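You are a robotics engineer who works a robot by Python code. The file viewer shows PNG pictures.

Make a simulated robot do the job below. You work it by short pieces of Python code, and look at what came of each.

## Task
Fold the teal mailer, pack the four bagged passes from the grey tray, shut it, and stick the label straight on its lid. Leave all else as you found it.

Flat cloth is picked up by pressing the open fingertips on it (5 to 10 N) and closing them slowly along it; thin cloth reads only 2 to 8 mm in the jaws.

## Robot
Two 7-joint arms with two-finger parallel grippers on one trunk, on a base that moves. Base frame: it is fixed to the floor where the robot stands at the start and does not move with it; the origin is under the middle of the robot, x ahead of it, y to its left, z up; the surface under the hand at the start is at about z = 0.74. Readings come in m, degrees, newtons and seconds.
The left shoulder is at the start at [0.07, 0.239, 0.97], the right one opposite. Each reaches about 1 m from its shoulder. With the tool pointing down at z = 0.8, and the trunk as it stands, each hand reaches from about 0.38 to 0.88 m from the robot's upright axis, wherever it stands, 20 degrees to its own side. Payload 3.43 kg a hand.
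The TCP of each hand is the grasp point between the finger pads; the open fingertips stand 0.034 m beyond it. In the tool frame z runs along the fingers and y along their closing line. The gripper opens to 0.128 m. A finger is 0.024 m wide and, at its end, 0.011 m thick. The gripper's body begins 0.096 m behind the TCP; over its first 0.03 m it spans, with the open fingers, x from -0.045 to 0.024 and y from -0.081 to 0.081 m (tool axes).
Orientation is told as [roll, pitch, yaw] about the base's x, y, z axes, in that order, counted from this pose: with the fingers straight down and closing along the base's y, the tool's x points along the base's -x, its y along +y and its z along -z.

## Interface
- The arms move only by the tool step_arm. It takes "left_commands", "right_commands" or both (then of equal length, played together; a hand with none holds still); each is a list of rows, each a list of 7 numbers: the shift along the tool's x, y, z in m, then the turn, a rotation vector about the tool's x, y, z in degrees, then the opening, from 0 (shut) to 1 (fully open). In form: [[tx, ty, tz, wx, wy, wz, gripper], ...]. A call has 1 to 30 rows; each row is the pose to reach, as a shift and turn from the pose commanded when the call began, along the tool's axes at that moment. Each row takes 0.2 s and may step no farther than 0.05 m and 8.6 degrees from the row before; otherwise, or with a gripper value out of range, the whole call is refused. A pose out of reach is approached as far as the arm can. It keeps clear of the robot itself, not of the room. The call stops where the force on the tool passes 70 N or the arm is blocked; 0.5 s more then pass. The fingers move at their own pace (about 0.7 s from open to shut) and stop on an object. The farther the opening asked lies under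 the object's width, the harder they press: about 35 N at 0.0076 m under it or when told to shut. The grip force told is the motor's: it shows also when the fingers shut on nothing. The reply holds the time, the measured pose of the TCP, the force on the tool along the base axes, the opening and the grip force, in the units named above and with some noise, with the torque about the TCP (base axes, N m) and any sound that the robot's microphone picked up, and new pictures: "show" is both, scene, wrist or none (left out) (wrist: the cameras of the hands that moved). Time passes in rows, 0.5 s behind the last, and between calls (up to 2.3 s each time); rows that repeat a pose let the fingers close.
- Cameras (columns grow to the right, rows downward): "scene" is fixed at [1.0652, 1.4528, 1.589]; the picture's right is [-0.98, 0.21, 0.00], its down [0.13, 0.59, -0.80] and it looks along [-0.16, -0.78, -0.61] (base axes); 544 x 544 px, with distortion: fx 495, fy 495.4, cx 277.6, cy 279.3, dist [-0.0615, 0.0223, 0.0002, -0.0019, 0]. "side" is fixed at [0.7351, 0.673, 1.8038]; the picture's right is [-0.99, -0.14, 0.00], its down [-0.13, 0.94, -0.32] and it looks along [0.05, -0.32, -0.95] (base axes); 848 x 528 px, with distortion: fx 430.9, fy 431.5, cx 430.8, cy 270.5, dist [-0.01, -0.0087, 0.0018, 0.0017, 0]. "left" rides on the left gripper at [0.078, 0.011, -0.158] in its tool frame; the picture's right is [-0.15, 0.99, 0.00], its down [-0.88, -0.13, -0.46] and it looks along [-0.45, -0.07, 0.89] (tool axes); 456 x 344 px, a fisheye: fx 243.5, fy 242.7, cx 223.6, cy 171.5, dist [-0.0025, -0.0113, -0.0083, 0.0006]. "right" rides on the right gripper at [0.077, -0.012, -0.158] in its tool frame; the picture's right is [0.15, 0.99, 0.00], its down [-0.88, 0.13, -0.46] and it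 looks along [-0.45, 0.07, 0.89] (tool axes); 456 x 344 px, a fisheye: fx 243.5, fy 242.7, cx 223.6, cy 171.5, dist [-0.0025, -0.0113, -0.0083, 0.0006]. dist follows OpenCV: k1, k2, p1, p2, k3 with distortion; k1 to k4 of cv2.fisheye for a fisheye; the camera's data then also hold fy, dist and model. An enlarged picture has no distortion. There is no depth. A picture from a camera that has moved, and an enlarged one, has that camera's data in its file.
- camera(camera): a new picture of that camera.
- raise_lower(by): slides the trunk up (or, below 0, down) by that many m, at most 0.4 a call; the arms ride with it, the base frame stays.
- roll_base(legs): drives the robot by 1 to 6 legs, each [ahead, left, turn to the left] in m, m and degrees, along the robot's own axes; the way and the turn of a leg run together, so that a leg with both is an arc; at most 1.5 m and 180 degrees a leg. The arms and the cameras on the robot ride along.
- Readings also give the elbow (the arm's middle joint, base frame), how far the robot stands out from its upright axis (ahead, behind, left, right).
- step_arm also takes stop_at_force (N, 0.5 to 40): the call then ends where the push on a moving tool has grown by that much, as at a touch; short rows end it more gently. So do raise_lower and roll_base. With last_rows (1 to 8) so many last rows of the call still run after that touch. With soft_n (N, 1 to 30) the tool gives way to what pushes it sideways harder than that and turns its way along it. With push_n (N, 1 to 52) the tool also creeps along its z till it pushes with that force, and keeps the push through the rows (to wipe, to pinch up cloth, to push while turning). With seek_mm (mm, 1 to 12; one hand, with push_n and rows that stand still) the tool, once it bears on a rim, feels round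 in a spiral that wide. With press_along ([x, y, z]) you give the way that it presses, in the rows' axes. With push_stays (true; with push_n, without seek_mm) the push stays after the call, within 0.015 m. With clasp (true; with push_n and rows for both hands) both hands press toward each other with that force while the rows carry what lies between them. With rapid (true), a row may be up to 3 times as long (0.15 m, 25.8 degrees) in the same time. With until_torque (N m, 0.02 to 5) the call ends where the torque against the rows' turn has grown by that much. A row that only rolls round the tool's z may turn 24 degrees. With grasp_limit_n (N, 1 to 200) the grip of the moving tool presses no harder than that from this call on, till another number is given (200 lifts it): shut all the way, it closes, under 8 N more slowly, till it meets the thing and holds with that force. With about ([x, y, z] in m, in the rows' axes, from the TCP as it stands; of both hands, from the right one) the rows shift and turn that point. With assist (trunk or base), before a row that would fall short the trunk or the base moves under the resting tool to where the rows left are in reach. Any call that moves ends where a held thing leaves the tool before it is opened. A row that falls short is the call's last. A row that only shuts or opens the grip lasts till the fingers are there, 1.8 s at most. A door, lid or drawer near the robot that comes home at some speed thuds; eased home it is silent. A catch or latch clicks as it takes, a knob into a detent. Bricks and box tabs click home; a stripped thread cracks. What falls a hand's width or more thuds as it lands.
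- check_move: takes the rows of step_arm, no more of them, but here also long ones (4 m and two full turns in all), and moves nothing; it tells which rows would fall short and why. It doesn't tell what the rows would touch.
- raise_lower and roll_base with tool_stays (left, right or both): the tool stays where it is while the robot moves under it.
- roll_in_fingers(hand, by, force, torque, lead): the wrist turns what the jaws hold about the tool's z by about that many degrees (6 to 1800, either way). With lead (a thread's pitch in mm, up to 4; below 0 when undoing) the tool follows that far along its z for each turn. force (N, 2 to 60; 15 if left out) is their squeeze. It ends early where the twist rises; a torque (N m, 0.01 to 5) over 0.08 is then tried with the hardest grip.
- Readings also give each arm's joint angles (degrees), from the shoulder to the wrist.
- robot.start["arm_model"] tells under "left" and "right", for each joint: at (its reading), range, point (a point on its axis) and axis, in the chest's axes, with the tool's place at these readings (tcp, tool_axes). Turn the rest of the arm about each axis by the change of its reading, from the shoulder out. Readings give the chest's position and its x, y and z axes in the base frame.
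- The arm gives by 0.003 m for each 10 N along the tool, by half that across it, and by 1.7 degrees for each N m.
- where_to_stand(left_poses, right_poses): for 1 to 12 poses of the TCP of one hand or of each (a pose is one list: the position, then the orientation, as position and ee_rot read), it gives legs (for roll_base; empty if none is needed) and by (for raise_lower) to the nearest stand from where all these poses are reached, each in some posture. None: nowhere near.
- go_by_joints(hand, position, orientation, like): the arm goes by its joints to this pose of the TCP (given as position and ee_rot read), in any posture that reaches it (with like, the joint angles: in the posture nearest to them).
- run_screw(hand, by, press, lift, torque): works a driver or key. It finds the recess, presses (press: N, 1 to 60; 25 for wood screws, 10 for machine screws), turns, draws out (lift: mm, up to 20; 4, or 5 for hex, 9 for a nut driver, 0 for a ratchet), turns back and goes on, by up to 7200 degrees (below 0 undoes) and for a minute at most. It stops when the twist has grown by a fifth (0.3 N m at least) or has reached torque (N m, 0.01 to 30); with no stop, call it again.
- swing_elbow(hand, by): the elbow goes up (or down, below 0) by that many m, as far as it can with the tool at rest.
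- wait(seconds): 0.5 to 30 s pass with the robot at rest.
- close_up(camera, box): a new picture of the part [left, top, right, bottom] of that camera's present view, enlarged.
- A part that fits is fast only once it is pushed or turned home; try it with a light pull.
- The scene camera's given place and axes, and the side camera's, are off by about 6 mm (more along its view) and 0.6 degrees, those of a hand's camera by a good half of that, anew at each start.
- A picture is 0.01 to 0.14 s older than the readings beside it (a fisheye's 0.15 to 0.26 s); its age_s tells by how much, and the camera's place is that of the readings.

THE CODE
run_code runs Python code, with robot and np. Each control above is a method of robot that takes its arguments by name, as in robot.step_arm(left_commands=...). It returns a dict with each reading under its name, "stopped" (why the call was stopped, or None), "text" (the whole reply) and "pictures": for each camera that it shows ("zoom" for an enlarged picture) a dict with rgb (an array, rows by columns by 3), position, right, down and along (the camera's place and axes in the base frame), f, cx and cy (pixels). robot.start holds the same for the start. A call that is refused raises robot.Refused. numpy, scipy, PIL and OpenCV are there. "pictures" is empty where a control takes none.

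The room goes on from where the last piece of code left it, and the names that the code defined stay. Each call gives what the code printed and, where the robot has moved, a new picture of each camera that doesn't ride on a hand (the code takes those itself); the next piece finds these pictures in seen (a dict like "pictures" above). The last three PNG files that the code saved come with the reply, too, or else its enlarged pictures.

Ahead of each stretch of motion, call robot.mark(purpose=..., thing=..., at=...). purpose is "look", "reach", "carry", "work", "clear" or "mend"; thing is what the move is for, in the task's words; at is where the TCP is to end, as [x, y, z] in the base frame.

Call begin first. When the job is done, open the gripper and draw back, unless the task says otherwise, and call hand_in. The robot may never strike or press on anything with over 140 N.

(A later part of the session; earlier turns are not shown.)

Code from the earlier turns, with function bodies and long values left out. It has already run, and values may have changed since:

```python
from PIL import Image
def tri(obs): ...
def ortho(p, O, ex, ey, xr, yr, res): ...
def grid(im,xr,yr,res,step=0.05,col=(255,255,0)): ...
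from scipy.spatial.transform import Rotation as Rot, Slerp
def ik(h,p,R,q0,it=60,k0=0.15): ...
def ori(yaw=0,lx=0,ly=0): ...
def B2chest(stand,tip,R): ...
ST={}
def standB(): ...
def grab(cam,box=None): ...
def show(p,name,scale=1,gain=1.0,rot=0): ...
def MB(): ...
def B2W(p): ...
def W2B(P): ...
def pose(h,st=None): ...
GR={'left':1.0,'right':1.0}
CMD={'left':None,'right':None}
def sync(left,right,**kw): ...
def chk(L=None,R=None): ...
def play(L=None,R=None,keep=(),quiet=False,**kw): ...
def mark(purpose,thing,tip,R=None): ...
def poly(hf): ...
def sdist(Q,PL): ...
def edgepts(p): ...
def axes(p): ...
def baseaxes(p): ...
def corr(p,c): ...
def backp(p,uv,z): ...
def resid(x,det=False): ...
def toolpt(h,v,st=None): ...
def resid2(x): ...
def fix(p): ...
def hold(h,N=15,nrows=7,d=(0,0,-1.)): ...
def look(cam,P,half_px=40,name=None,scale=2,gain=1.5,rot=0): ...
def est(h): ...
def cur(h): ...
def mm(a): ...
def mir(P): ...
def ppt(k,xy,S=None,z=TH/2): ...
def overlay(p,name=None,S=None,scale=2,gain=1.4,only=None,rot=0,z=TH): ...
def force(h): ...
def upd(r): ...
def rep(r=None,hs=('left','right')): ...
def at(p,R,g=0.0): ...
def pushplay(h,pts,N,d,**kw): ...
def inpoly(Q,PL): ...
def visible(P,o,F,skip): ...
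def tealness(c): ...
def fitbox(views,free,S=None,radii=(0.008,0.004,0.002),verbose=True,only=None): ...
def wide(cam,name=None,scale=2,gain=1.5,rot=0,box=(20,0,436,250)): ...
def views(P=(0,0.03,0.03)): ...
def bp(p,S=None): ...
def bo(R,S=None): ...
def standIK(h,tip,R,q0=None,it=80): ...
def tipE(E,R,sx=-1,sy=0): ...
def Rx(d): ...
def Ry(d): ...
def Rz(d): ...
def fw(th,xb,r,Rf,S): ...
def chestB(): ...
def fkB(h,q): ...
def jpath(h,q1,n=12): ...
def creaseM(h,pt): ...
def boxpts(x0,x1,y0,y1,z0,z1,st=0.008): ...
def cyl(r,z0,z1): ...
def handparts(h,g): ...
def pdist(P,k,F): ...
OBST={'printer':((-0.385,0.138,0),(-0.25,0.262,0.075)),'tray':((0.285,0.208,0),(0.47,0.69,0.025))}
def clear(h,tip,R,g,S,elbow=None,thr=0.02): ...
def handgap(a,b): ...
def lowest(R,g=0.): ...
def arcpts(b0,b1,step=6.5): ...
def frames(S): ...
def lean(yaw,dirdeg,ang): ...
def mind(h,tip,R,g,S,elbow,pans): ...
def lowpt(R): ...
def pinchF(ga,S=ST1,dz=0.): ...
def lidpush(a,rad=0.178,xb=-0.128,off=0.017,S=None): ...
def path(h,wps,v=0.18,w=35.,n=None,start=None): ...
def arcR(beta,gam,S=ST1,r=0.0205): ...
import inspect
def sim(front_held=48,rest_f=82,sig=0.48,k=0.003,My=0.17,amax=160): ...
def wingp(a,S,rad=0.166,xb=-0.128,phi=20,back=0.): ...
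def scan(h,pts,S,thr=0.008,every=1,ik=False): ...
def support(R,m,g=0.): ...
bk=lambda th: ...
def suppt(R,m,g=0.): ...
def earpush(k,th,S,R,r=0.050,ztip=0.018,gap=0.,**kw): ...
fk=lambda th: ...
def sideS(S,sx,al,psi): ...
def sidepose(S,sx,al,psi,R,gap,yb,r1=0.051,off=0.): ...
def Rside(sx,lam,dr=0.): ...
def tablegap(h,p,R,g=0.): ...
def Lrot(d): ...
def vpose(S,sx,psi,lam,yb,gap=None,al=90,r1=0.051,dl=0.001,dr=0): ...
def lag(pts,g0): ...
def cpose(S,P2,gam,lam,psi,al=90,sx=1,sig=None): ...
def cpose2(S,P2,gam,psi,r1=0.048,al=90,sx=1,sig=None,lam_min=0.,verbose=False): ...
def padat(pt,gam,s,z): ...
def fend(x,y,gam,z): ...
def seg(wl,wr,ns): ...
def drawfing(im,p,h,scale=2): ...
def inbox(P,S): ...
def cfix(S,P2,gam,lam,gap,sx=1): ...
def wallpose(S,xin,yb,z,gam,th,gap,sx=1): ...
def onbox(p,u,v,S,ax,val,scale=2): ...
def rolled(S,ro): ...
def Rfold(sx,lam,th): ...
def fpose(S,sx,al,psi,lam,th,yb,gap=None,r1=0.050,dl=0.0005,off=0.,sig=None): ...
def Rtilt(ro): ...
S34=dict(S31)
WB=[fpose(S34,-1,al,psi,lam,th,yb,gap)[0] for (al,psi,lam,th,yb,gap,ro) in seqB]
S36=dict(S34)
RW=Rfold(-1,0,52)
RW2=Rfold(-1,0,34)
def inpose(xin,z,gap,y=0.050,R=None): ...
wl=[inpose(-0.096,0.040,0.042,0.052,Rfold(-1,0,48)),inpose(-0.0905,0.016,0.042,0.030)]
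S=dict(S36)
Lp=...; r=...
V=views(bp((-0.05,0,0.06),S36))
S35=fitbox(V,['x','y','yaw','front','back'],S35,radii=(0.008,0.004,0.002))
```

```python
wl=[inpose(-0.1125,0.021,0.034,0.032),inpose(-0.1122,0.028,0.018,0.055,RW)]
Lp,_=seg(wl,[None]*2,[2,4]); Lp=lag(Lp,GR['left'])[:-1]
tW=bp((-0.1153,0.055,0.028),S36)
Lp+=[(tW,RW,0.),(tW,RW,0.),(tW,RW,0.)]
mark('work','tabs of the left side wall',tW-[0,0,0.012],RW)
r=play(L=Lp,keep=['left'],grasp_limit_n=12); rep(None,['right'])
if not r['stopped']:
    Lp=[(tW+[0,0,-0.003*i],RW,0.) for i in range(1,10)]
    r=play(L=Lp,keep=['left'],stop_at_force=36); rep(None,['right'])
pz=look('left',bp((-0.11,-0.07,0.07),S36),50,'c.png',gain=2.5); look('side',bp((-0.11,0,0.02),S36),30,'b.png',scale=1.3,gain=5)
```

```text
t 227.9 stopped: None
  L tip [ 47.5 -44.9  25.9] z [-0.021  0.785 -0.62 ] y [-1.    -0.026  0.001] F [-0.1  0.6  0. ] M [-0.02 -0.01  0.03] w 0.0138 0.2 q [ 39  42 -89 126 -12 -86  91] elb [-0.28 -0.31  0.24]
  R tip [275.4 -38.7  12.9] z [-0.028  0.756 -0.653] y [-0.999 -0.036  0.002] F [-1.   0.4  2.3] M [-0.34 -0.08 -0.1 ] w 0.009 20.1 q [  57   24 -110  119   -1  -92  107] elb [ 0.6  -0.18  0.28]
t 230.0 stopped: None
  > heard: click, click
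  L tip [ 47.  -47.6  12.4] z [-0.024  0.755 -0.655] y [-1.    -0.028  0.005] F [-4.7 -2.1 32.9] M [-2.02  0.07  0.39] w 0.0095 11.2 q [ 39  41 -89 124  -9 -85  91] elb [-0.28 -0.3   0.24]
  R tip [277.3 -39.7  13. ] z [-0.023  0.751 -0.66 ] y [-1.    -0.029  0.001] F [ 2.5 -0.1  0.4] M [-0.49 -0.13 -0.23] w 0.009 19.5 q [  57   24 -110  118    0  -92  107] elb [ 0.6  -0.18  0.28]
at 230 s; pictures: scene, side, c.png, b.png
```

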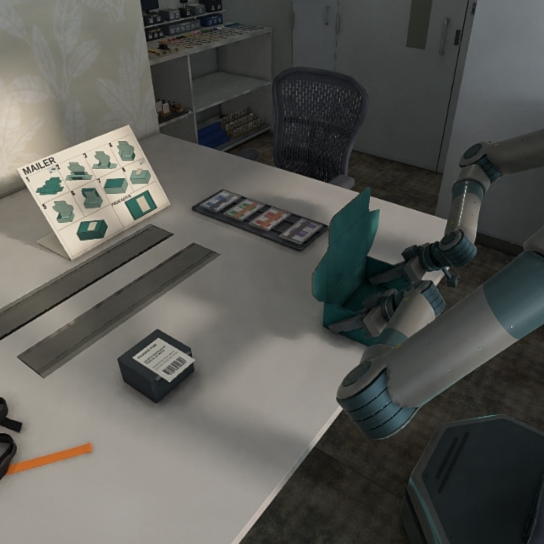

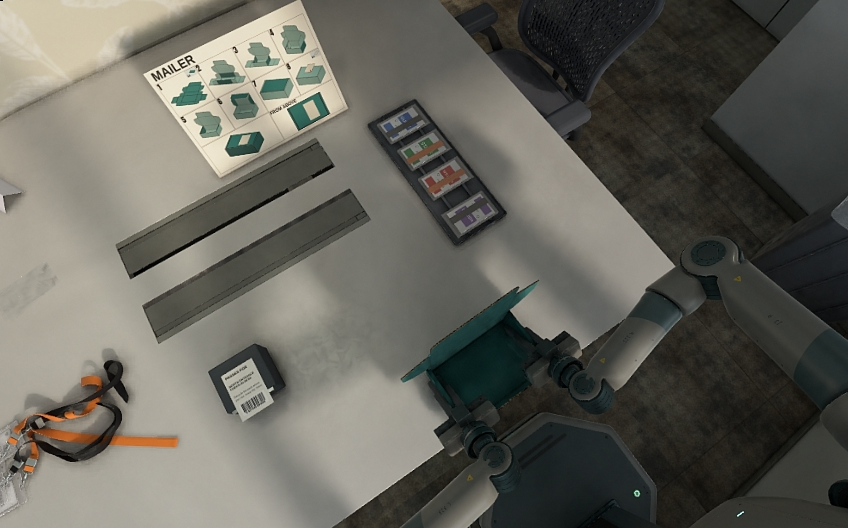

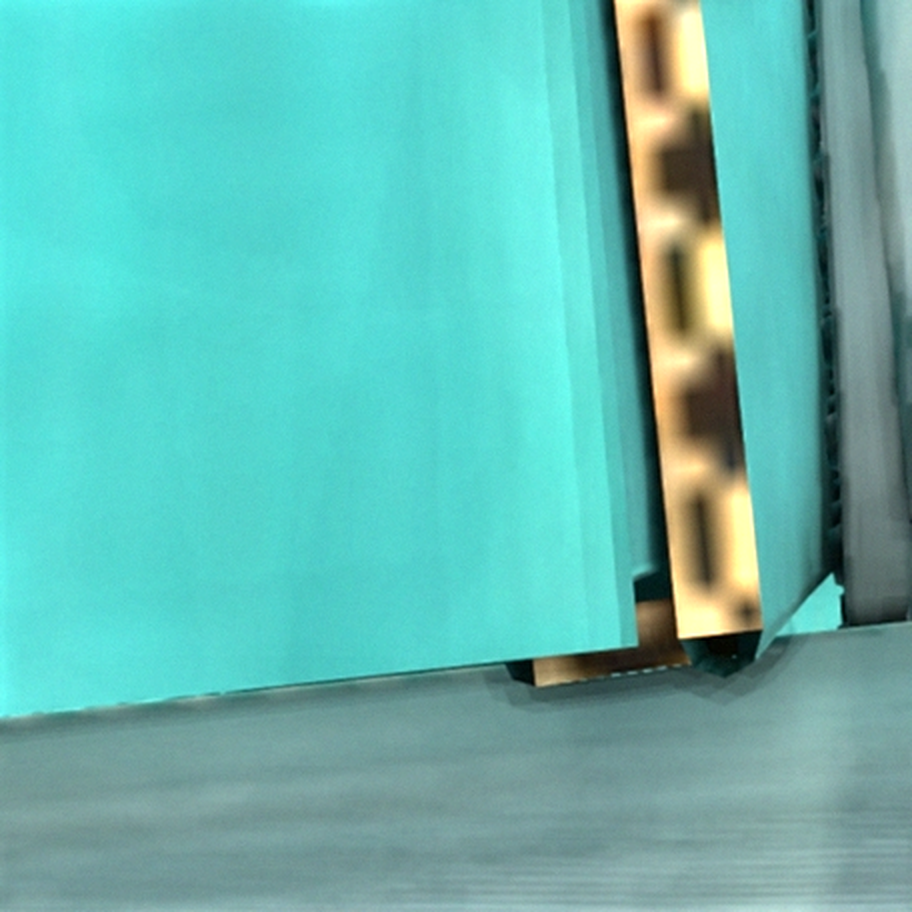

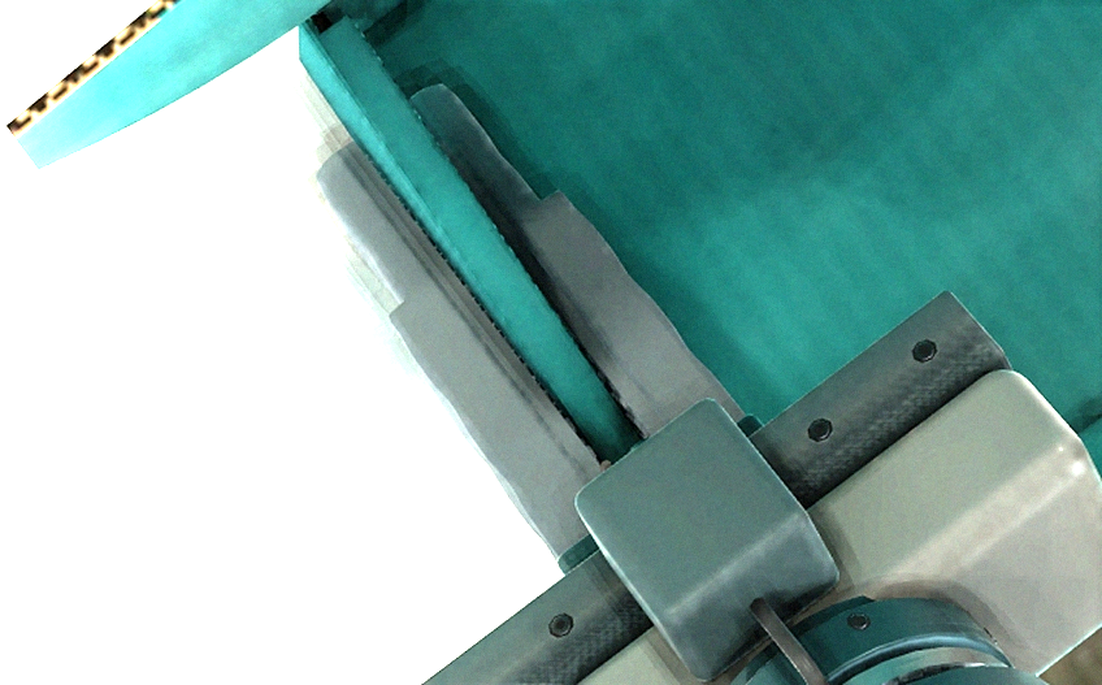

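```python
pa=look('side',(0.38,0.33,0.02),45,'a.png',scale=1.5,gain=1.6)
pb_=look('scene',(0.38,0.33,0.02),42,'b.png',scale=2,gain=1.7)
pc=look('side',(0.38,0.45,0.02),75)
im=ortho(pc,B2W((0,0,0.025)),B2W((1,0,0))-B2W((0,0,0)),B2W((0,1,0))-B2W((0,0,0)),(0.25,0.51),(0.18,0.72),0.0005)
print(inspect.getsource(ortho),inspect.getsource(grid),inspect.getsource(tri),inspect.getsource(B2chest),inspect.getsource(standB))
Image.fromarray(grid(np.clip(im*1.6,0,255).astype(np.uint8),(0.25,0.51),(0.18,0.72),0.0005)).save('c.png') if isinstance(grid(np.clip(im*1.6,0,255).astype(np.uint8),(0.25,0.51),(0.18,0.72),0.0005),np.ndarray) else grid(np.clip(im*1.6,0,255).astype(np.uint8),(0.25,0.51),(0.18,0.72),0.0005).save('c.png')
```

```text
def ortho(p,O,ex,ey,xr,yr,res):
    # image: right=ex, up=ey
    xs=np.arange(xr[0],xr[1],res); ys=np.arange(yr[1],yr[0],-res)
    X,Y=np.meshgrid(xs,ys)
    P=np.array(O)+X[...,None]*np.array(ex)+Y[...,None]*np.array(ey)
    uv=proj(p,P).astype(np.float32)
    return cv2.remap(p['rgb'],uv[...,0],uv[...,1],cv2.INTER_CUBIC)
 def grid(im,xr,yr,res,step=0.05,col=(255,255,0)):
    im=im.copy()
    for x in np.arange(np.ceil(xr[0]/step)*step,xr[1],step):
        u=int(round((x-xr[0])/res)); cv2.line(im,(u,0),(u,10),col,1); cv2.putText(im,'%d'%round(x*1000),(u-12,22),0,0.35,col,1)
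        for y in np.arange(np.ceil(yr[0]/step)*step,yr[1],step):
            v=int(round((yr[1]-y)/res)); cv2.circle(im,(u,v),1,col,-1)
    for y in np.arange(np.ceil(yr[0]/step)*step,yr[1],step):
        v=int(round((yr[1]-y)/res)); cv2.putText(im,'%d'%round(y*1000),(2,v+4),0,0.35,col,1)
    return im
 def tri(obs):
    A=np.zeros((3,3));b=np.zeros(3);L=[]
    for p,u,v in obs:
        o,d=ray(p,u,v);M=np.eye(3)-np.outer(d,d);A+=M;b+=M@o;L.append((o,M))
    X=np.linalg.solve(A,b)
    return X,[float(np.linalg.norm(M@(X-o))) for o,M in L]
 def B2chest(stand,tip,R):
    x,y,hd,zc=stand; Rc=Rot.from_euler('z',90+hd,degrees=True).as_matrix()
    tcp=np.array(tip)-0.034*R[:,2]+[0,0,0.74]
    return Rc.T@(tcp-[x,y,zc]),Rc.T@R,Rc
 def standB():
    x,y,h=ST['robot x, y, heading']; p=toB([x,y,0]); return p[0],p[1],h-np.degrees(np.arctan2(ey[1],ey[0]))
at 230 s; pictures: a.png, b.png, c.png
```

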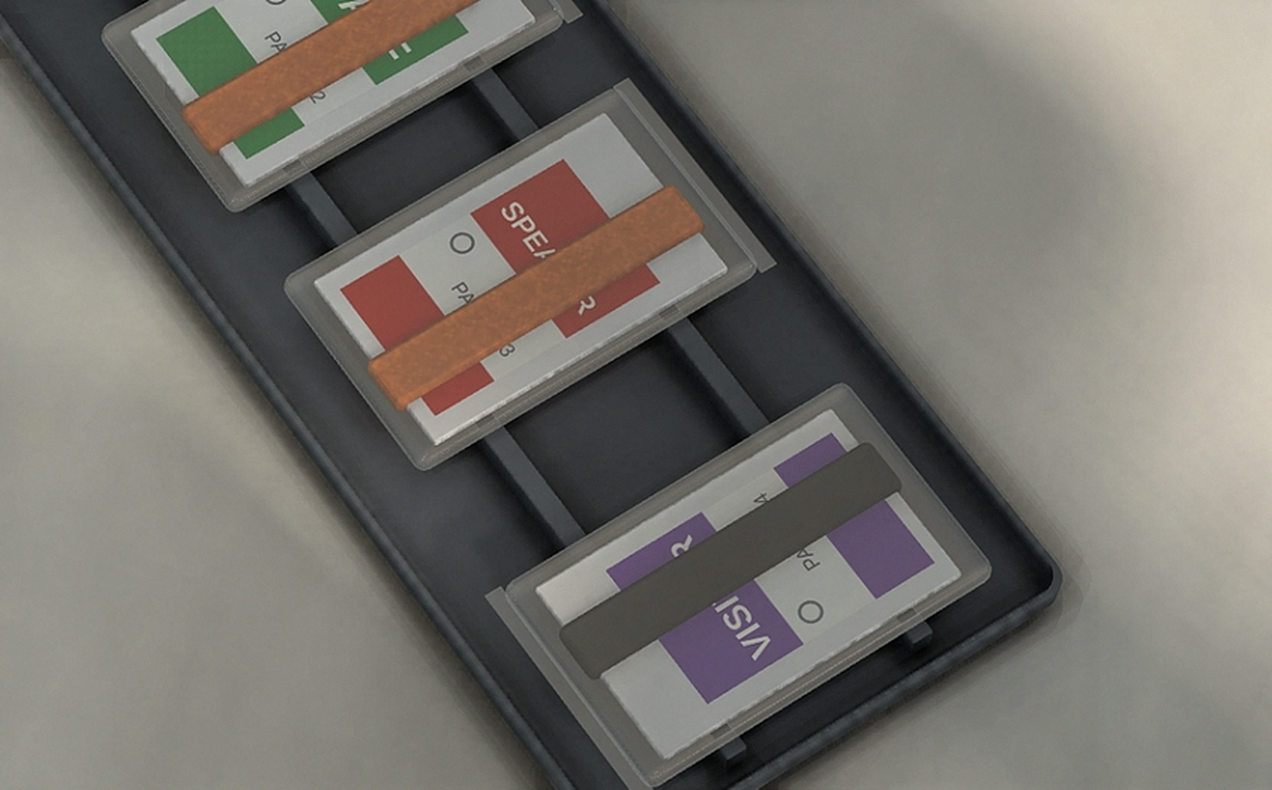

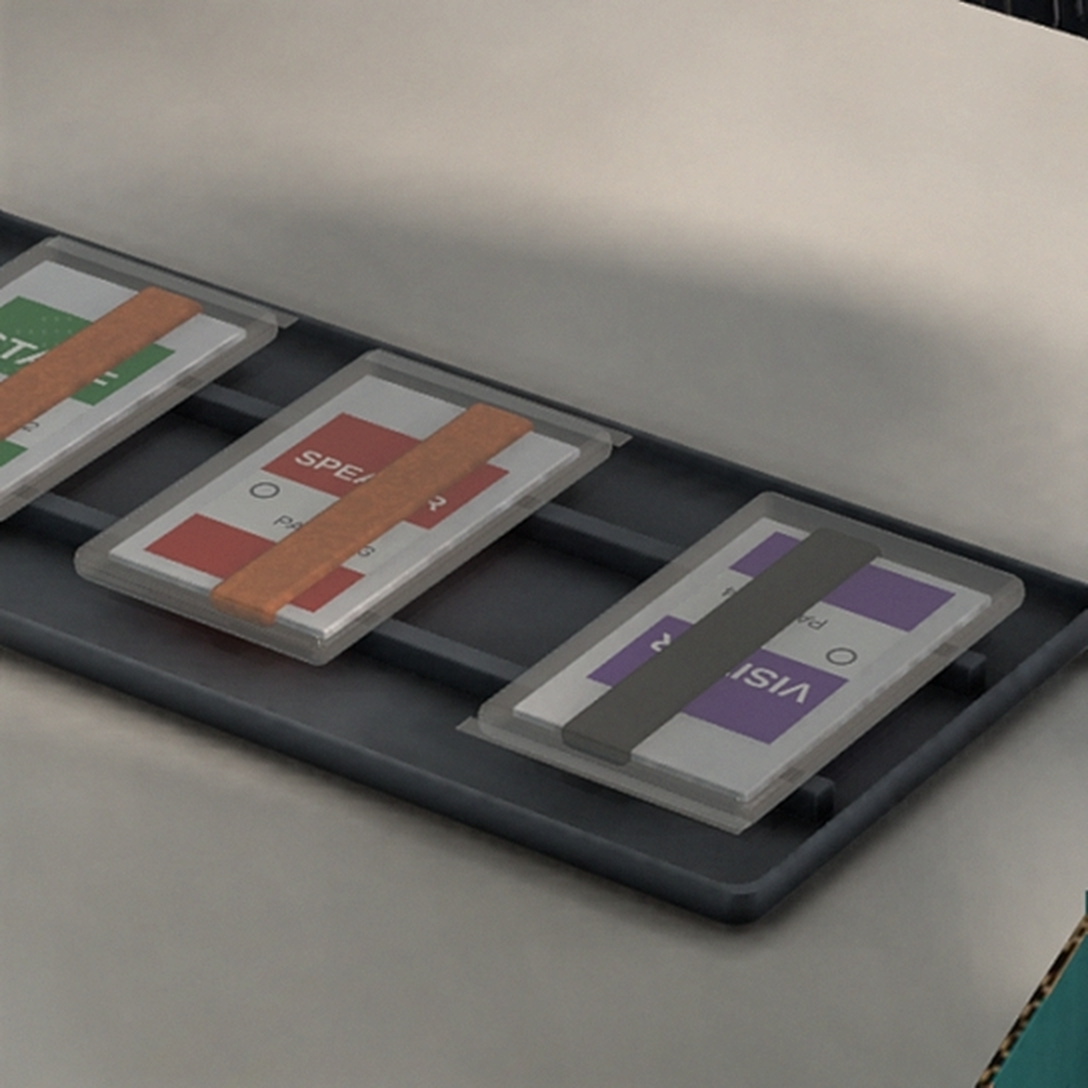

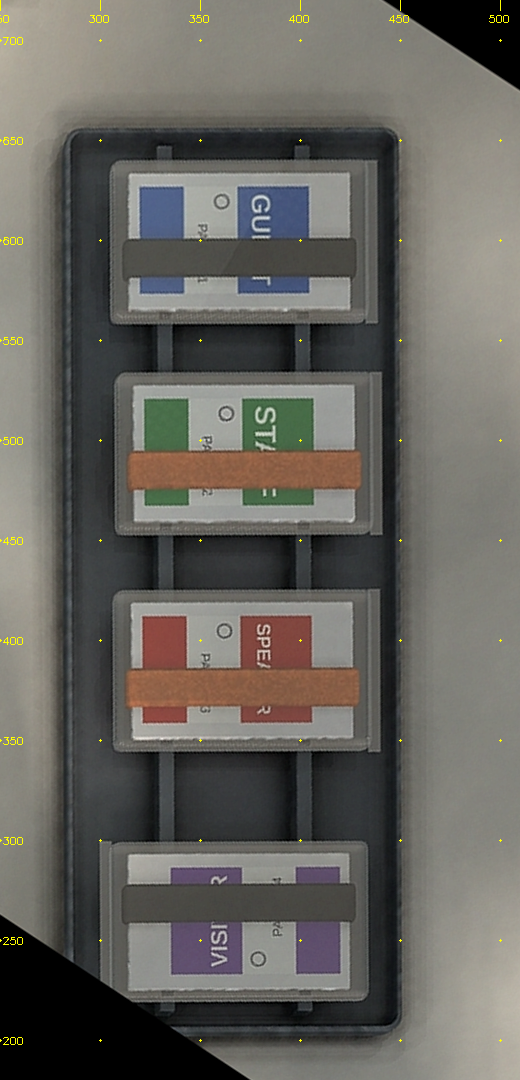

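```python
def t2(ua,ub,A=None,sa=1.5,Bq=None,sb=2):
    X,e=tri([(A or pa,(ua[0]+.5)/sa-.5,(ua[1]+.5)/sa-.5),(Bq or pb_,(ub[0]+.5)/sb-.5,(ub[1]+.5)/sb-.5)]); return (W2B(X)*1000).round(1),np.round(np.array(e)*1000,1)
for n_,ua,ub in [('red O',(462,243),(265,490)),('purple O',(811,611),(841,656)),('red seal +x-y',(776,264),(633,437)),('purple seal -x+y',(486,597),(456,728)),('lanyard',(703,226),(533,424)),('rail end',(733,747),(820,783)),('rail end2',(920,630),(974,656)),('red card +x+y',(606,114),(367,379)),('red card -x-y',(438,442),(323,631))]:
    print(n_,*t2(ua,ub))
print(standB(),ST['chest position'])
def sIK(h,stand,tip,R,q0,it=150):
    p,Rr,Rc=B2chest(stand,tip,R); q,e,er,P=ik(h,p,Rr,np.array(q0,float),it,0.05); return q.round(0),round(e,3),round(er,1),(Rc@P[3]+[stand[0],stand[1],stand[3]-0.74]).round(2)
for stand in [(0.20,-0.24,0,1.25),(0.20,-0.24,0,1.15),(0.20,-0.22,0,1.12),(0.20,-0.27,15,1.15),(0.20,-0.28,20,1.2),(0.2,-0.26,20,1.25),(0.2,-0.3,25,1.2)]:
    print(stand,[sIK('right',stand,np.array([0.37,0.60,0.010]),ori(yw,0,0),[80,30,-90,50,90,-80,q7]) for yw,q7 in((90,0),)])
```

```text
red O [364.2 407.5  19.3] [0.1 0.1]
purple O [381.7 242.9  19. ] [0.2 0.2]
red seal +x-y [443.2 347.4  17.7] [0. 0.]
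purple seal -x+y [302.2 302.1  17.7] [0.4 0.4]
lanyard [431.  370.5  19.7] [0.1 0.1]
rail end [338.  220.7  13.3] [0.1 0.1]
rail end2 [407.9 220.9  13.7] [0.1 0.1]
red card +x+y [429.7 422.9  16.6] [0.5 0.5]
red card -x-y [319.  354.4  18.2] [0.8 0.8]
(np.float64(0.2205542171464758), np.float64(-0.589461214988979), np.float64(0.08860486310354787)) [0.2478, 0.8815, 1.249]
(0.2, -0.24, 0, 1.25) [(array([ 72.,   2., -90.,  16.,  85., -73., -75.]), np.float64(0.042), np.float64(0.5), array([0.42, 0.24, 0.38]))]
(0.2, -0.24, 0, 1.15) [(array([ 79.,   2., -84.,  16.,  82., -81., -76.]), np.float64(0.019), np.float64(0.5), array([0.42, 0.25, 0.34]))]
(0.2, -0.22, 0, 1.12) [(array([ 81.,   5., -81.,  23.,  79., -85., -72.]), np.float64(0.0), np.float64(0.0), array([0.44, 0.27, 0.32]))]
(0.2, -0.27, 15, 1.15) [(array([ 78.,  25., -81.,  31.,  81., -82., -69.]), np.float64(0.0), np.float64(0.0), array([0.46, 0.28, 0.33]))]
(0.2, -0.28, 20, 1.2) [(array([ 73.,  30., -79.,  30.,  80., -79., -71.]), np.float64(0.0), np.float64(0.0), array([0.45, 0.28, 0.35]))]
(0.2, -0.26, 20, 1.25) [(array([ 68.,  31., -78.,  34.,  79., -75., -68.]), np.float64(0.0), np.float64(0.0), array([0.46, 0.29, 0.37]))]
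(0.2, -0.3, 25, 1.2) [(array([ 72.,  35., -77.,  27.,  81., -78., -73.]), np.float64(0.0), np.float64(0.0), array([0.44, 0.28, 0.35]))]
at 230 s; pictures: none, as the robot has not moved
```

```python
for n_,ua,ub in [('rim near-right corner',(1058,578),(1100,600)),]: pass
O_=B2W((0,0,0)); EX=B2W((1,0,0))-O_; EY=B2W((0,1,0))-O_
pc=look('side',(0.37,0.43,0.02),85); pd=look('scene',(0.37,0.43,0.02),90)
xr,yr=(0.27,0.48),(0.19,0.69); ims=[]
for p_,z_ in ((pc,0.0177),(pd,0.0177),(pc,0.012),(pd,0.012)):
    im=ortho(p_,B2W((0,0,z_)),EX,EY,xr,yr,0.0005); ims.append(grid(np.clip(im*1.9,0,255).astype(np.uint8),xr,yr,0.0005))
Image.fromarray(np.hstack(ims)).save('c.png')
```

```text
at 230 s; pictures: c.png
```

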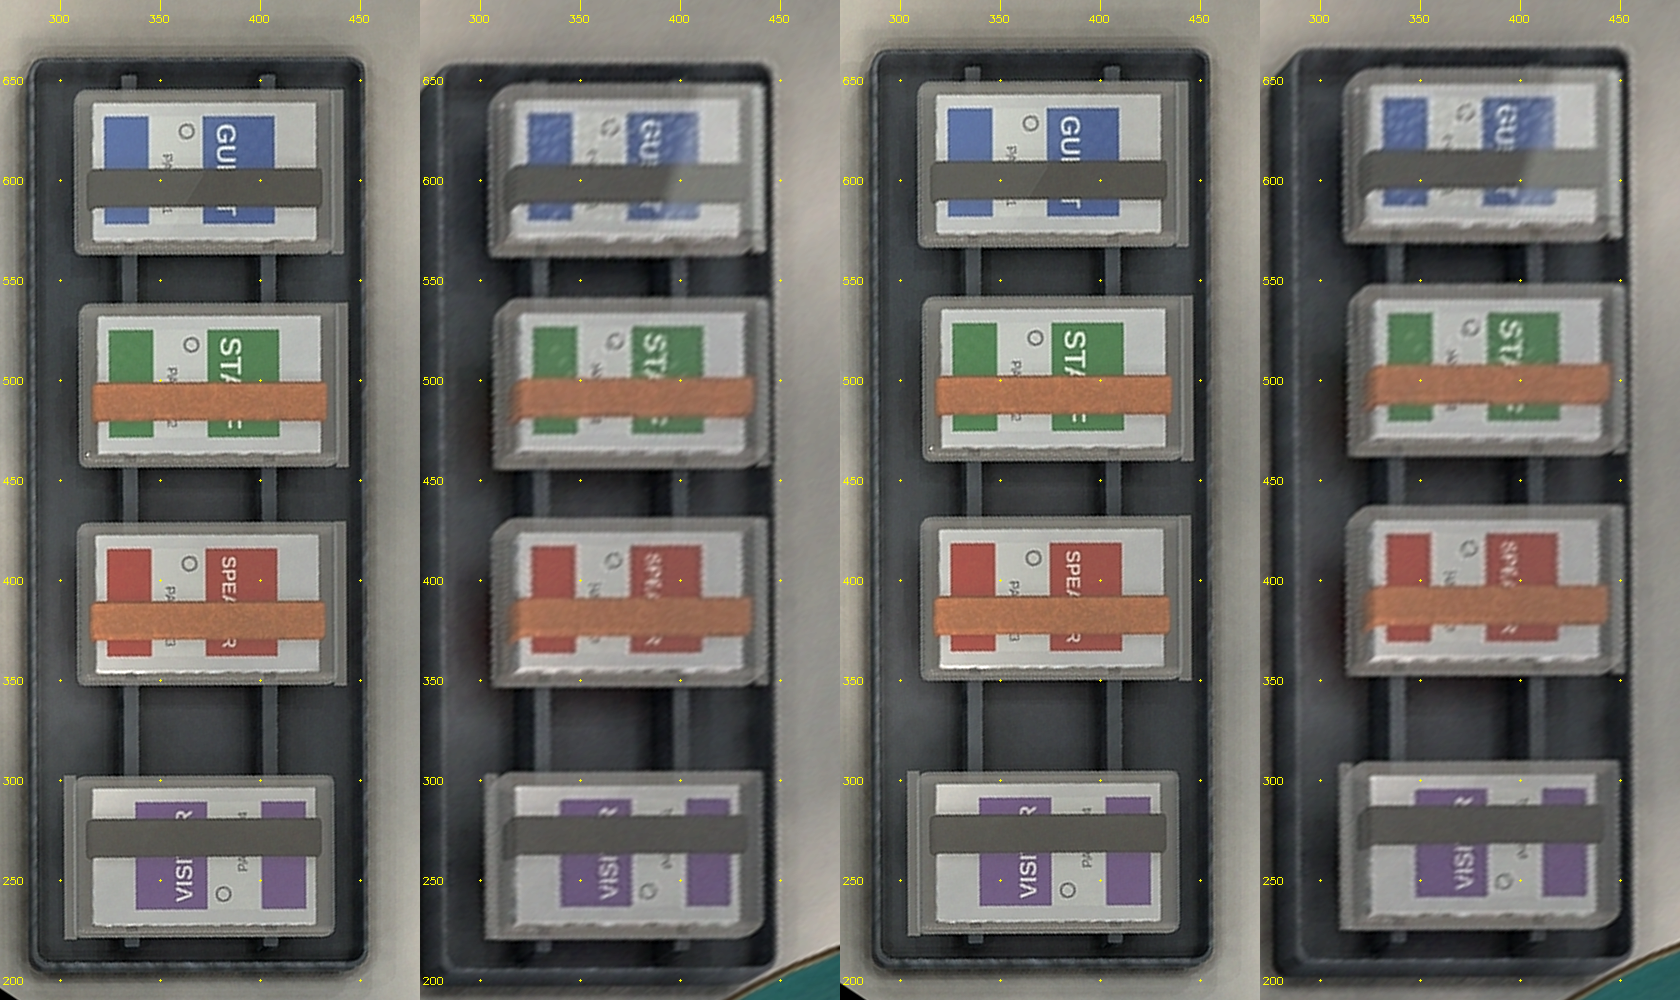

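```python
PASS={'purple':(0.3725,0.262),'red':(0.3737,0.3883),'green':(0.3745,0.4973),'blue':(0.3723,0.6038)}
tm,Rm_=pose('left'); t0_,R0_=CMD['left']; f_=Slerp([0,1],Rot.from_matrix([R0_,Rm_]))
tL=tm+[0.0007,0,0.0]
tR,RR=CMD['right']
Rready=ori(70,0,0); pready=np.array([0.545,-0.140,0.135]); fr=Slerp([0,1],Rot.from_matrix([RR,Rready]))
Rp=path('right',[(tR,RR,0.24),(tR+[0.001,-0.035,0.085],fr(0.04).as_matrix(),0.3),(tR+[0.07,-0.07,0.125],fr(0.35).as_matrix(),0.5),(pready,Rready,0.72)],v=0.18,w=41)
Sb=dict(S36); Sb.update(oL=90,sL=90,iL=90,ebL=90,efL=90,oR=90,sR=90,iR=90,ebR=90,efR=90,front=85.5,back=89,lid=0)
C0_=bp((0,0,0),Sb); Dz=Rz(-2.0); C1=np.array([0.2206,-0.030,0.009])
tL2,RL2=C1+Dz@(tL-C0_),Dz@Rm_
n=len(Rp); print(n)
Lp=[((t0_+tL)/2,f_(0.5).as_matrix(),0.),(tL,Rm_,0.)]+[(tL,Rm_,0.)]*4+path('left',[(tL+[0.008,0.009,0.009],Rm_,0.),(tL2,RL2,0.)],n=n-6,start=(tL,Rm_))
def Sat(i):
    S=dict(Sb); d=Lp[i][0]-tL; S['x']+=d[0]*(i>1); S['y']+=d[1]*(i>1); return S
scan('right',Rp,Sat,thr=0.012,ik=True); r=chk(Lp,Rp)
```

```text
14
0 [275. -40.  15.] 0.24 [ 43  26 -92 118  -8 -90  90] 0.0 [ 0.62 -0.25  0.22] ['finger-base 3', 'finger-oR 10', 'finger-sR 10', 'finger-iR 12', 'finger-table 6', 'body-front 12', 'body-efR 1', 'body-oR 2', 'body-sR -1', 'body-iR 1']
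1 [276. -53.  46.] 0.26 [ 35  26 -81 123  -9 -94  79] 0.0 [ 0.62 -0.29  0.19] ['finger-oR 11', 'finger-sR 11']
2 [276. -66.  77.] 0.29 [ 30  25 -72 129  -9 -98  69] 0.0 [ 0.61 -0.31  0.16] []
3 [283. -78. 101.] 0.32 [  27   24  -66  134   -7 -101   60] 0.0 [ 0.61 -0.33  0.16] []
4 [304. -88. 113.] 0.38 [  30   28  -65  138    3 -102   56] 0.0 [ 0.64 -0.31  0.18] []
5 [325. -99. 125.] 0.44 [  40   35  -70  141   16 -101   60] 0.0 [ 0.68 -0.28  0.23] []
6 [ 345. -109.  137.] 0.5 [ 52  41 -79 143  28 -96  63] 0.0 [ 0.72 -0.24  0.3 ] []
7 [ 374. -113.  137.] 0.53 [ 60  47 -84 143  37 -88  58] 0.0 [ 0.75 -0.25  0.35] []
8 [ 402. -118.  136.] 0.56 [ 64  52 -86 141  45 -83  49] 0.0 [ 0.78 -0.26  0.38] []
9 [ 431. -122.  136.] 0.59 [ 67  56 -87 139  53 -80  38] 0.0 [ 0.8  -0.28  0.41] []
10 [ 459. -127.  136.] 0.63 [ 69  59 -87 137  60 -79  27] 0.0 [ 0.81 -0.29  0.42] []
11 [ 488. -131.  136.] 0.66 [ 71  61 -87 134  67 -79  15] 0.0 [ 0.82 -0.3   0.43] []
12 [ 516. -136.  135.] 0.69 [ 72  63 -88 131  72 -81   5] 0.0 [ 0.83 -0.31  0.44] []
13 [ 545. -140.  135.] 0.72 [ 74  64 -89 128  76 -84  -6] 0.0 [ 0.83 -0.31  0.45] []
check: every row is in reach
at 230 s; pictures: scene, side
```

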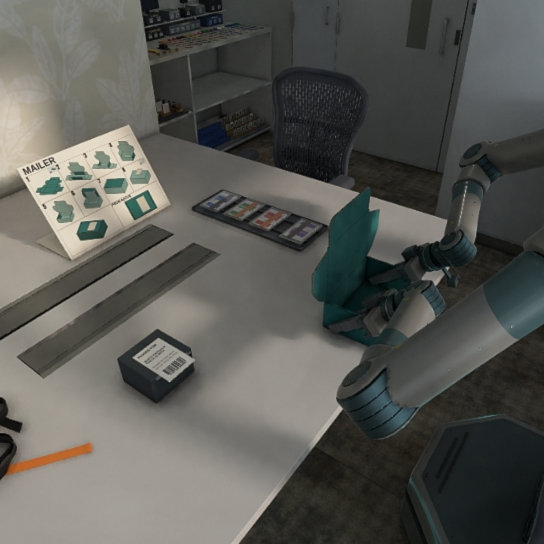

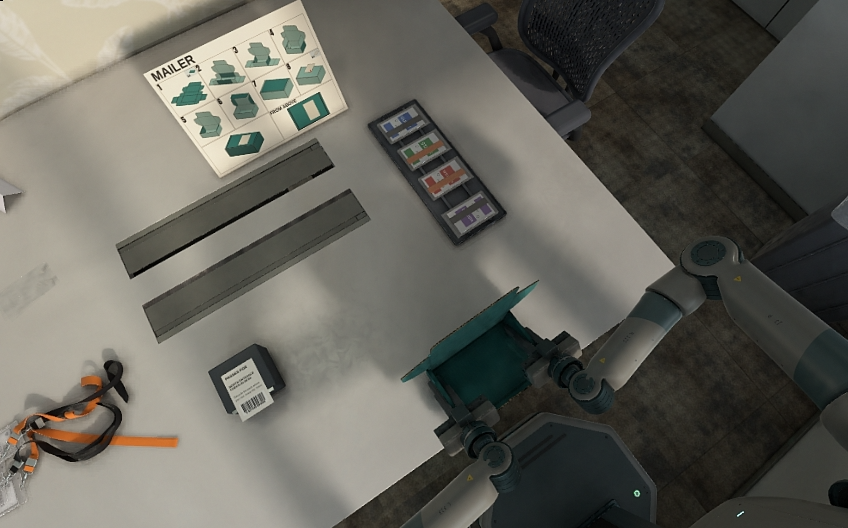

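```python
Rp=[(tR,RR,0.24)]+path('right',[(tR+[0.001,-0.030,0.087],fr(0.03).as_matrix(),0.3),(tR+[0.075,-0.05,0.118],fr(0.33).as_matrix(),0.5),(pready,Rready,0.72)],v=0.18,w=41,start=(tR,RR))
Rp=[(x[0],x[1],max(x[2],0.24)) for x in Rp]; n=len(Rp)
Lp=[((t0_+tL)/2,f_(0.5).as_matrix(),0.),(tL,Rm_,0.)]+[(tL,Rm_,0.)]*3+path('left',[(tL+[0.008,0.009,0.009],Rm_,0.),(tL2,RL2,0.)],n=n-5,start=(tL,Rm_))
scan('right',Rp,Sat,thr=0.012)
mark('carry','teal mailer',tL2,RL2)
r=play(Lp,Rp,keep=['left','right'],grasp_limit_n=20)
S=dict(Sb); S.update(x=0.2206,y=-0.030,yaw=0,z=0.009,roll=0,beta=0)
V=views(bp((0,0,0.06),S))
S40=fitbox(V,['x','y','z','yaw','front','back','lid','roll','beta'],S,radii=(0.008,0.004,0.002))
overlay(V[0],'v0.png',S40,scale=1.3); look('scene',bp((0.10,0,0.03),S40),40,'b.png',scale=2,gain=3.0); show(fix(grab('right')),'c.png',2,1.5)
```

```text
0 [275. -39.  12.] 0.24  ['finger-base 0', 'finger-oR 10', 'finger-sR 10', 'finger-iR 12', 'finger-table 3', 'body-front 11', 'body-efR -1', 'body-oR 2', 'body-sR 0', 'body-iR 1']
1 [276. -50.  44.] 0.24  ['finger-oR 10', 'finger-sR 10', 'finger-iR 11']
2 [276. -61.  76.] 0.24  ['finger-oR 10', 'finger-sR 10', 'finger-iR 12']
3 [283. -71. 102.] 0.32  []
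4 [306. -77. 111.] 0.38  []
5 [329. -83. 121.] 0.44  []
6 [353. -90. 130.] 0.5  []
7 [381. -97. 131.] 0.53  []
8 [ 408. -104.  131.] 0.57  []
9 [ 435. -111.  132.] 0.6  []
10 [ 463. -118.  133.] 0.63  []
11 [ 490. -126.  134.] 0.66  []
12 [ 518. -133.  134.] 0.69  []
13 [ 545. -140.  135.] 0.72  []
t 234.1 stopped: None
  L tip [107.5  19.3  23.1] z [ 0.009  0.754 -0.657] y [-1.     0.019  0.008] F [ 0.2 -0.3  0.7] M [0.   0.06 0.02] w 0.009 19.6 q [ 44  33 -87 115  -3 -82  87] elb [-0.22 -0.25  0.24]
  R tip [ 544.2 -137.9  133.4] z [-0.004  0.003 -1.   ] y [-0.342 -0.94  -0.002] F [-0.3  0.3 -0.8] M [ 0.    0.04 -0.02] w 0.0921 0.0 q [ 100   61 -123  129   78  -68   -2] elb [ 0.82 -0.29  0.54]
fit {'x': '222.8(0.1)', 'y': '-32.1(0.1)', 'z': '8.2(0.2)', 'yaw': '-1.2(0.0)', 'front': '99.0(0.4)', 'back': '89.6(0.2)', 'lid': '-1.1(0.3)', 'roll': '0.5(0.1)', 'beta': '-0.1(0.1)'} n 1118 med 0.98
at 234 s; pictures: scene, side, v0.png, b.png, c.png
```

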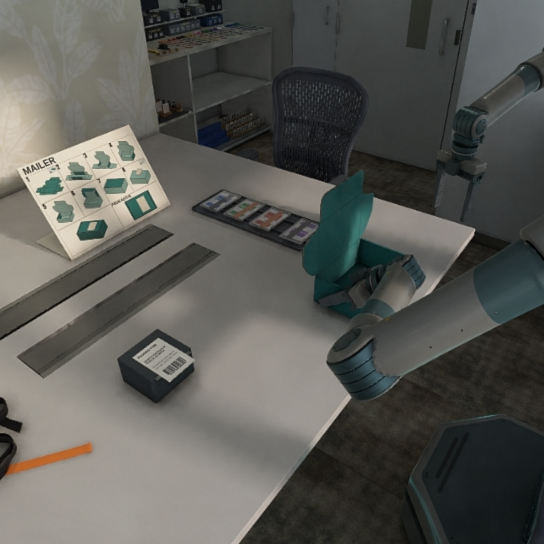

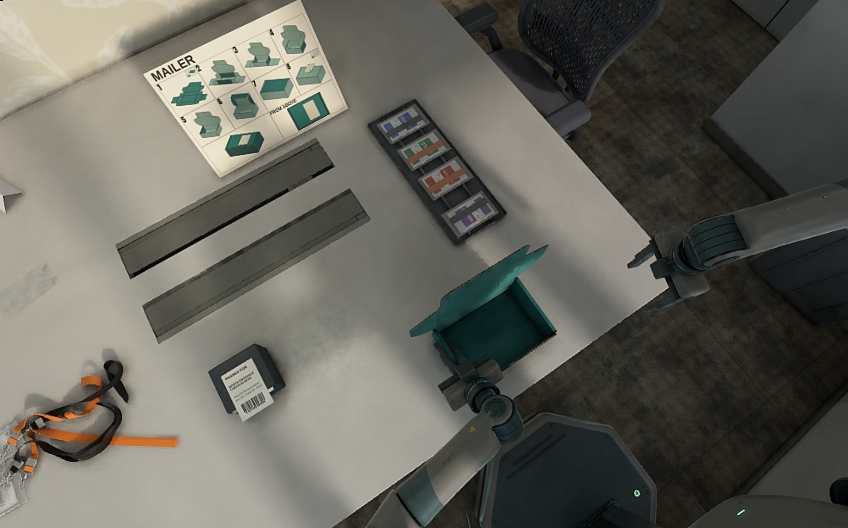

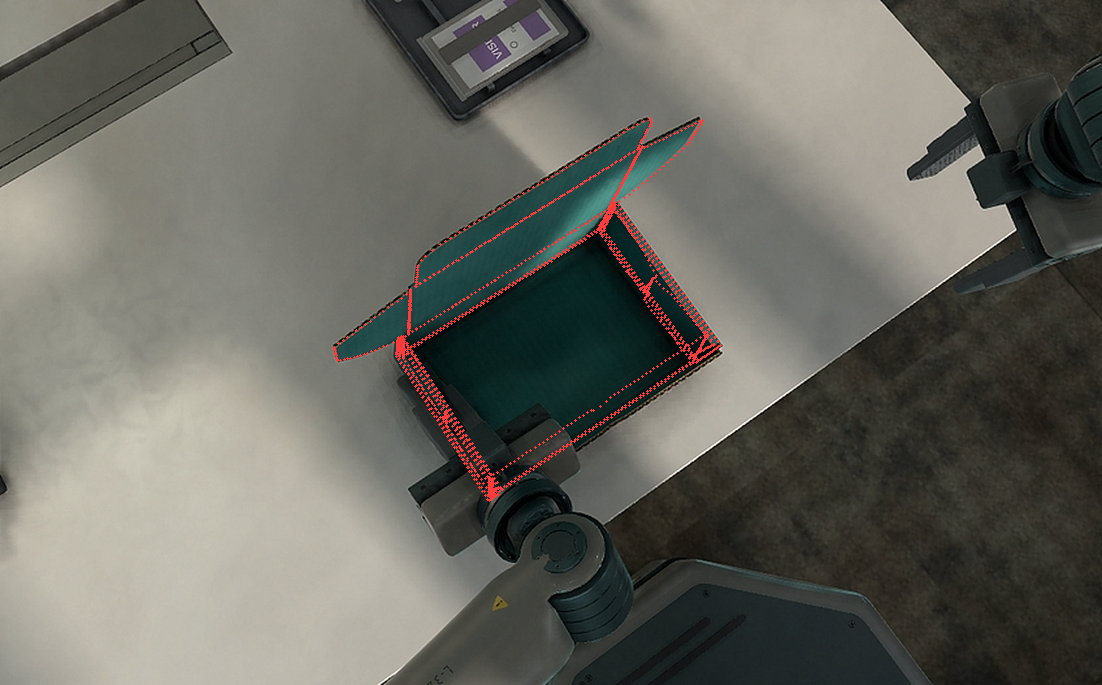

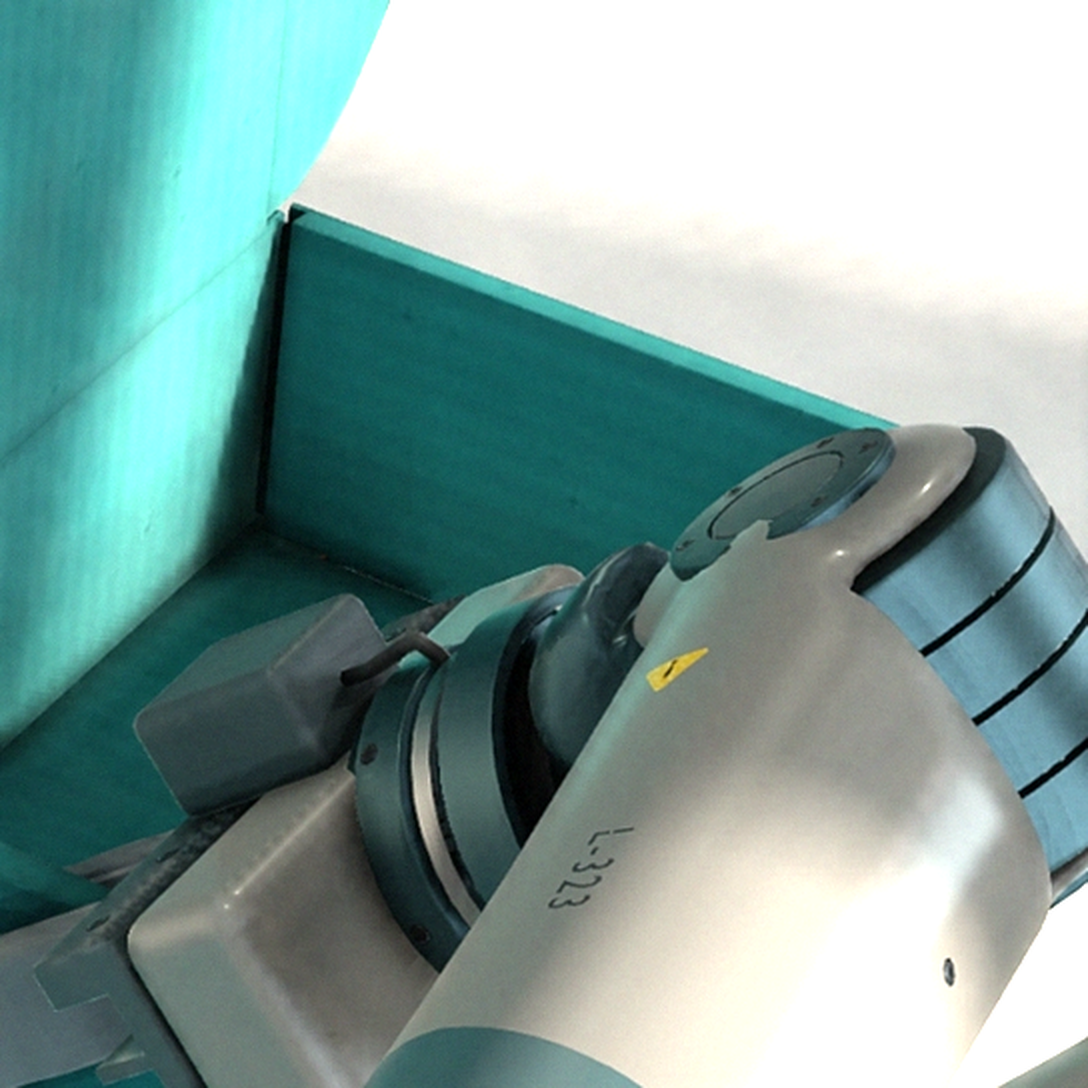

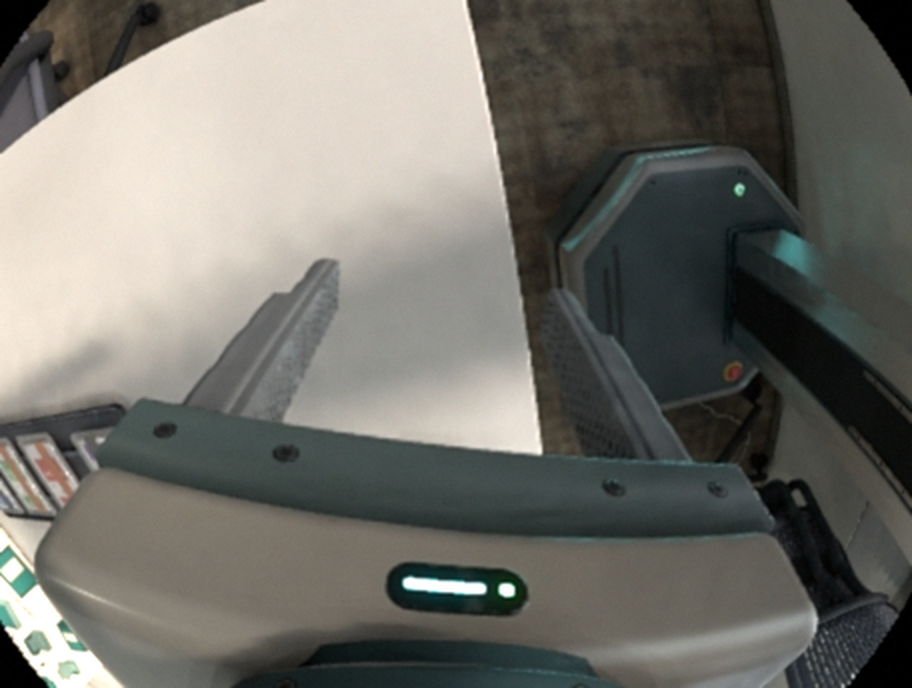

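```python
import inspect
print(S40); print(Sb); print(PASS); print(OBST)
rep()
print(standB(), GR, CMD)
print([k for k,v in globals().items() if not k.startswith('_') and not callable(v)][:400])
```

```text
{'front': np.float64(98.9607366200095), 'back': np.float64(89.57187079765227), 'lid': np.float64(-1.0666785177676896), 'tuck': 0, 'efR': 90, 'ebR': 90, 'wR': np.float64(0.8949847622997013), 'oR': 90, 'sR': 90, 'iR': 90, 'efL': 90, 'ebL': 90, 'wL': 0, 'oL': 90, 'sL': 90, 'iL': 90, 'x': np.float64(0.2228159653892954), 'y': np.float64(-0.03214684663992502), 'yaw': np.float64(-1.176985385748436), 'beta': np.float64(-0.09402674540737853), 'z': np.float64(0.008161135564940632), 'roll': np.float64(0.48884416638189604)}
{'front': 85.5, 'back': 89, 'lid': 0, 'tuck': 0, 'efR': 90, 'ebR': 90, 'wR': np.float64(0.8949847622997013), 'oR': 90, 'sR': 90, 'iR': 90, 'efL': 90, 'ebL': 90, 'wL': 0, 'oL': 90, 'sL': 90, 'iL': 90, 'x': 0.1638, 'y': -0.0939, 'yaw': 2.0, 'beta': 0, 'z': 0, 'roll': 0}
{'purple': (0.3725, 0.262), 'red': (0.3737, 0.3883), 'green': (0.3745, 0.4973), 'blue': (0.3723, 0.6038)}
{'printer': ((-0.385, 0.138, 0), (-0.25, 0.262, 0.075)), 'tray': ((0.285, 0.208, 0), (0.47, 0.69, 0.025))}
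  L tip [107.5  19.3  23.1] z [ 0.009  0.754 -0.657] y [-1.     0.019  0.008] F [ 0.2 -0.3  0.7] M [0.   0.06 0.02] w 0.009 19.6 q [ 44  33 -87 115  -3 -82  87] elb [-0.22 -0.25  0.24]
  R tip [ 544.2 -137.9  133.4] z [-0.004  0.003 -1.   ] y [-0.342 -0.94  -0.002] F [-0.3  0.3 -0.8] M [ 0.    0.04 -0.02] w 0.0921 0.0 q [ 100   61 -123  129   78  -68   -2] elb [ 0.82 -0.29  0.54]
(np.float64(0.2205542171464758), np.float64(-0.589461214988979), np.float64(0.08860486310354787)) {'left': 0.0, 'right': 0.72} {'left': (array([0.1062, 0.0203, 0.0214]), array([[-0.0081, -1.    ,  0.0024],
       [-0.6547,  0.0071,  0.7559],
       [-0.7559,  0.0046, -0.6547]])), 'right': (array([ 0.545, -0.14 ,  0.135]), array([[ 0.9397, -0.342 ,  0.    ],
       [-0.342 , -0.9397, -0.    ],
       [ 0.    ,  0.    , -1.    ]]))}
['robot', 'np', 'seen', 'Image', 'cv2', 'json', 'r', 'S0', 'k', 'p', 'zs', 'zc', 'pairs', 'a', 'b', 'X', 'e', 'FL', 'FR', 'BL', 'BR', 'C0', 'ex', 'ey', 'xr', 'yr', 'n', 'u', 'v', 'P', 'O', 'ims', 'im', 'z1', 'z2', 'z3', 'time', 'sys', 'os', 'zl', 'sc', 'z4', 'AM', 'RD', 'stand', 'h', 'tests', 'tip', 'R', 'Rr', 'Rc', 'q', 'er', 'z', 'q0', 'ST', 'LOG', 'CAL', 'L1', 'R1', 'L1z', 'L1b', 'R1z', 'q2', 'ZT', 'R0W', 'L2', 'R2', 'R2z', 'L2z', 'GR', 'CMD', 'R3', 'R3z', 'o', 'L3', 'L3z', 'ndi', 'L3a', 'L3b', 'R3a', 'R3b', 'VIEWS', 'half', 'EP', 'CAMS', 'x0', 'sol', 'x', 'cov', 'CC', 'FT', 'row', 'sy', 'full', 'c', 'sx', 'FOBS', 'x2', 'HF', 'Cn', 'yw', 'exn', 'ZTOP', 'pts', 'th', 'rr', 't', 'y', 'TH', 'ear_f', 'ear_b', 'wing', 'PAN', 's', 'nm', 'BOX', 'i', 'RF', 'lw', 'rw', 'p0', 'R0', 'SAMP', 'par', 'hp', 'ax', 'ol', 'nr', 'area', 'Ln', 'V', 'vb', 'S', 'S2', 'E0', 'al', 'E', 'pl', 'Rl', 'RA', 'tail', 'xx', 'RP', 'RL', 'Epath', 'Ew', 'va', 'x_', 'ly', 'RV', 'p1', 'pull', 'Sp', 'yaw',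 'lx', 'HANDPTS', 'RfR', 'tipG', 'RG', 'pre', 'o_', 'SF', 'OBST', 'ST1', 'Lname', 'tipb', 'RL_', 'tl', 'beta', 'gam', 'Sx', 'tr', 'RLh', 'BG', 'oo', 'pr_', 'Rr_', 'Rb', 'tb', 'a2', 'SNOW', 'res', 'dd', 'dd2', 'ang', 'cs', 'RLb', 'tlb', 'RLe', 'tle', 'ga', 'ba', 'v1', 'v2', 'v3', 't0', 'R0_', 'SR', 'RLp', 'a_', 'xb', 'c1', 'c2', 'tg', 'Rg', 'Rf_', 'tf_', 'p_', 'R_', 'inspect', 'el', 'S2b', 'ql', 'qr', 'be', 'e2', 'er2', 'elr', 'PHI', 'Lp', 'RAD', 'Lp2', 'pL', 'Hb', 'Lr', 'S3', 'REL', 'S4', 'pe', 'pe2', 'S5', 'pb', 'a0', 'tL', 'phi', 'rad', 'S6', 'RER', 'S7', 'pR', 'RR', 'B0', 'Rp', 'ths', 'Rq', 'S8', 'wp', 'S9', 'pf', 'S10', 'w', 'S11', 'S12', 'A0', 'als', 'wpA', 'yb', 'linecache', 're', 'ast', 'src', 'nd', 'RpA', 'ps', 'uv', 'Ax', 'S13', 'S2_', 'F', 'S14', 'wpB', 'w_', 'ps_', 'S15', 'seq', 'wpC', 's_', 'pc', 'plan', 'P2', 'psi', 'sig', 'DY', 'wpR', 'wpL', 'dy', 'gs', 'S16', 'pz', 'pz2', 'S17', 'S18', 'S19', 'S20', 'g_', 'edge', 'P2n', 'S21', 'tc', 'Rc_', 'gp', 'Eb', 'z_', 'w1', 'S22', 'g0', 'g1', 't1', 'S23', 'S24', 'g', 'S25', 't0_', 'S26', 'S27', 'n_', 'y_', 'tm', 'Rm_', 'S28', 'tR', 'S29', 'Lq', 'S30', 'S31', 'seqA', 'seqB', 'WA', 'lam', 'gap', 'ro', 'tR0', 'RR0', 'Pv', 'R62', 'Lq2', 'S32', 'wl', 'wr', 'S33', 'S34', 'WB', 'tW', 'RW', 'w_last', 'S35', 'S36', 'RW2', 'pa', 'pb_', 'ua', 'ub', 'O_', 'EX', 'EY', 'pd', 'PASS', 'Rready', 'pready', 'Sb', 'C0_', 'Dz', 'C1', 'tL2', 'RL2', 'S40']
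at 234 s; pictures: none, as the robot has not moved
```

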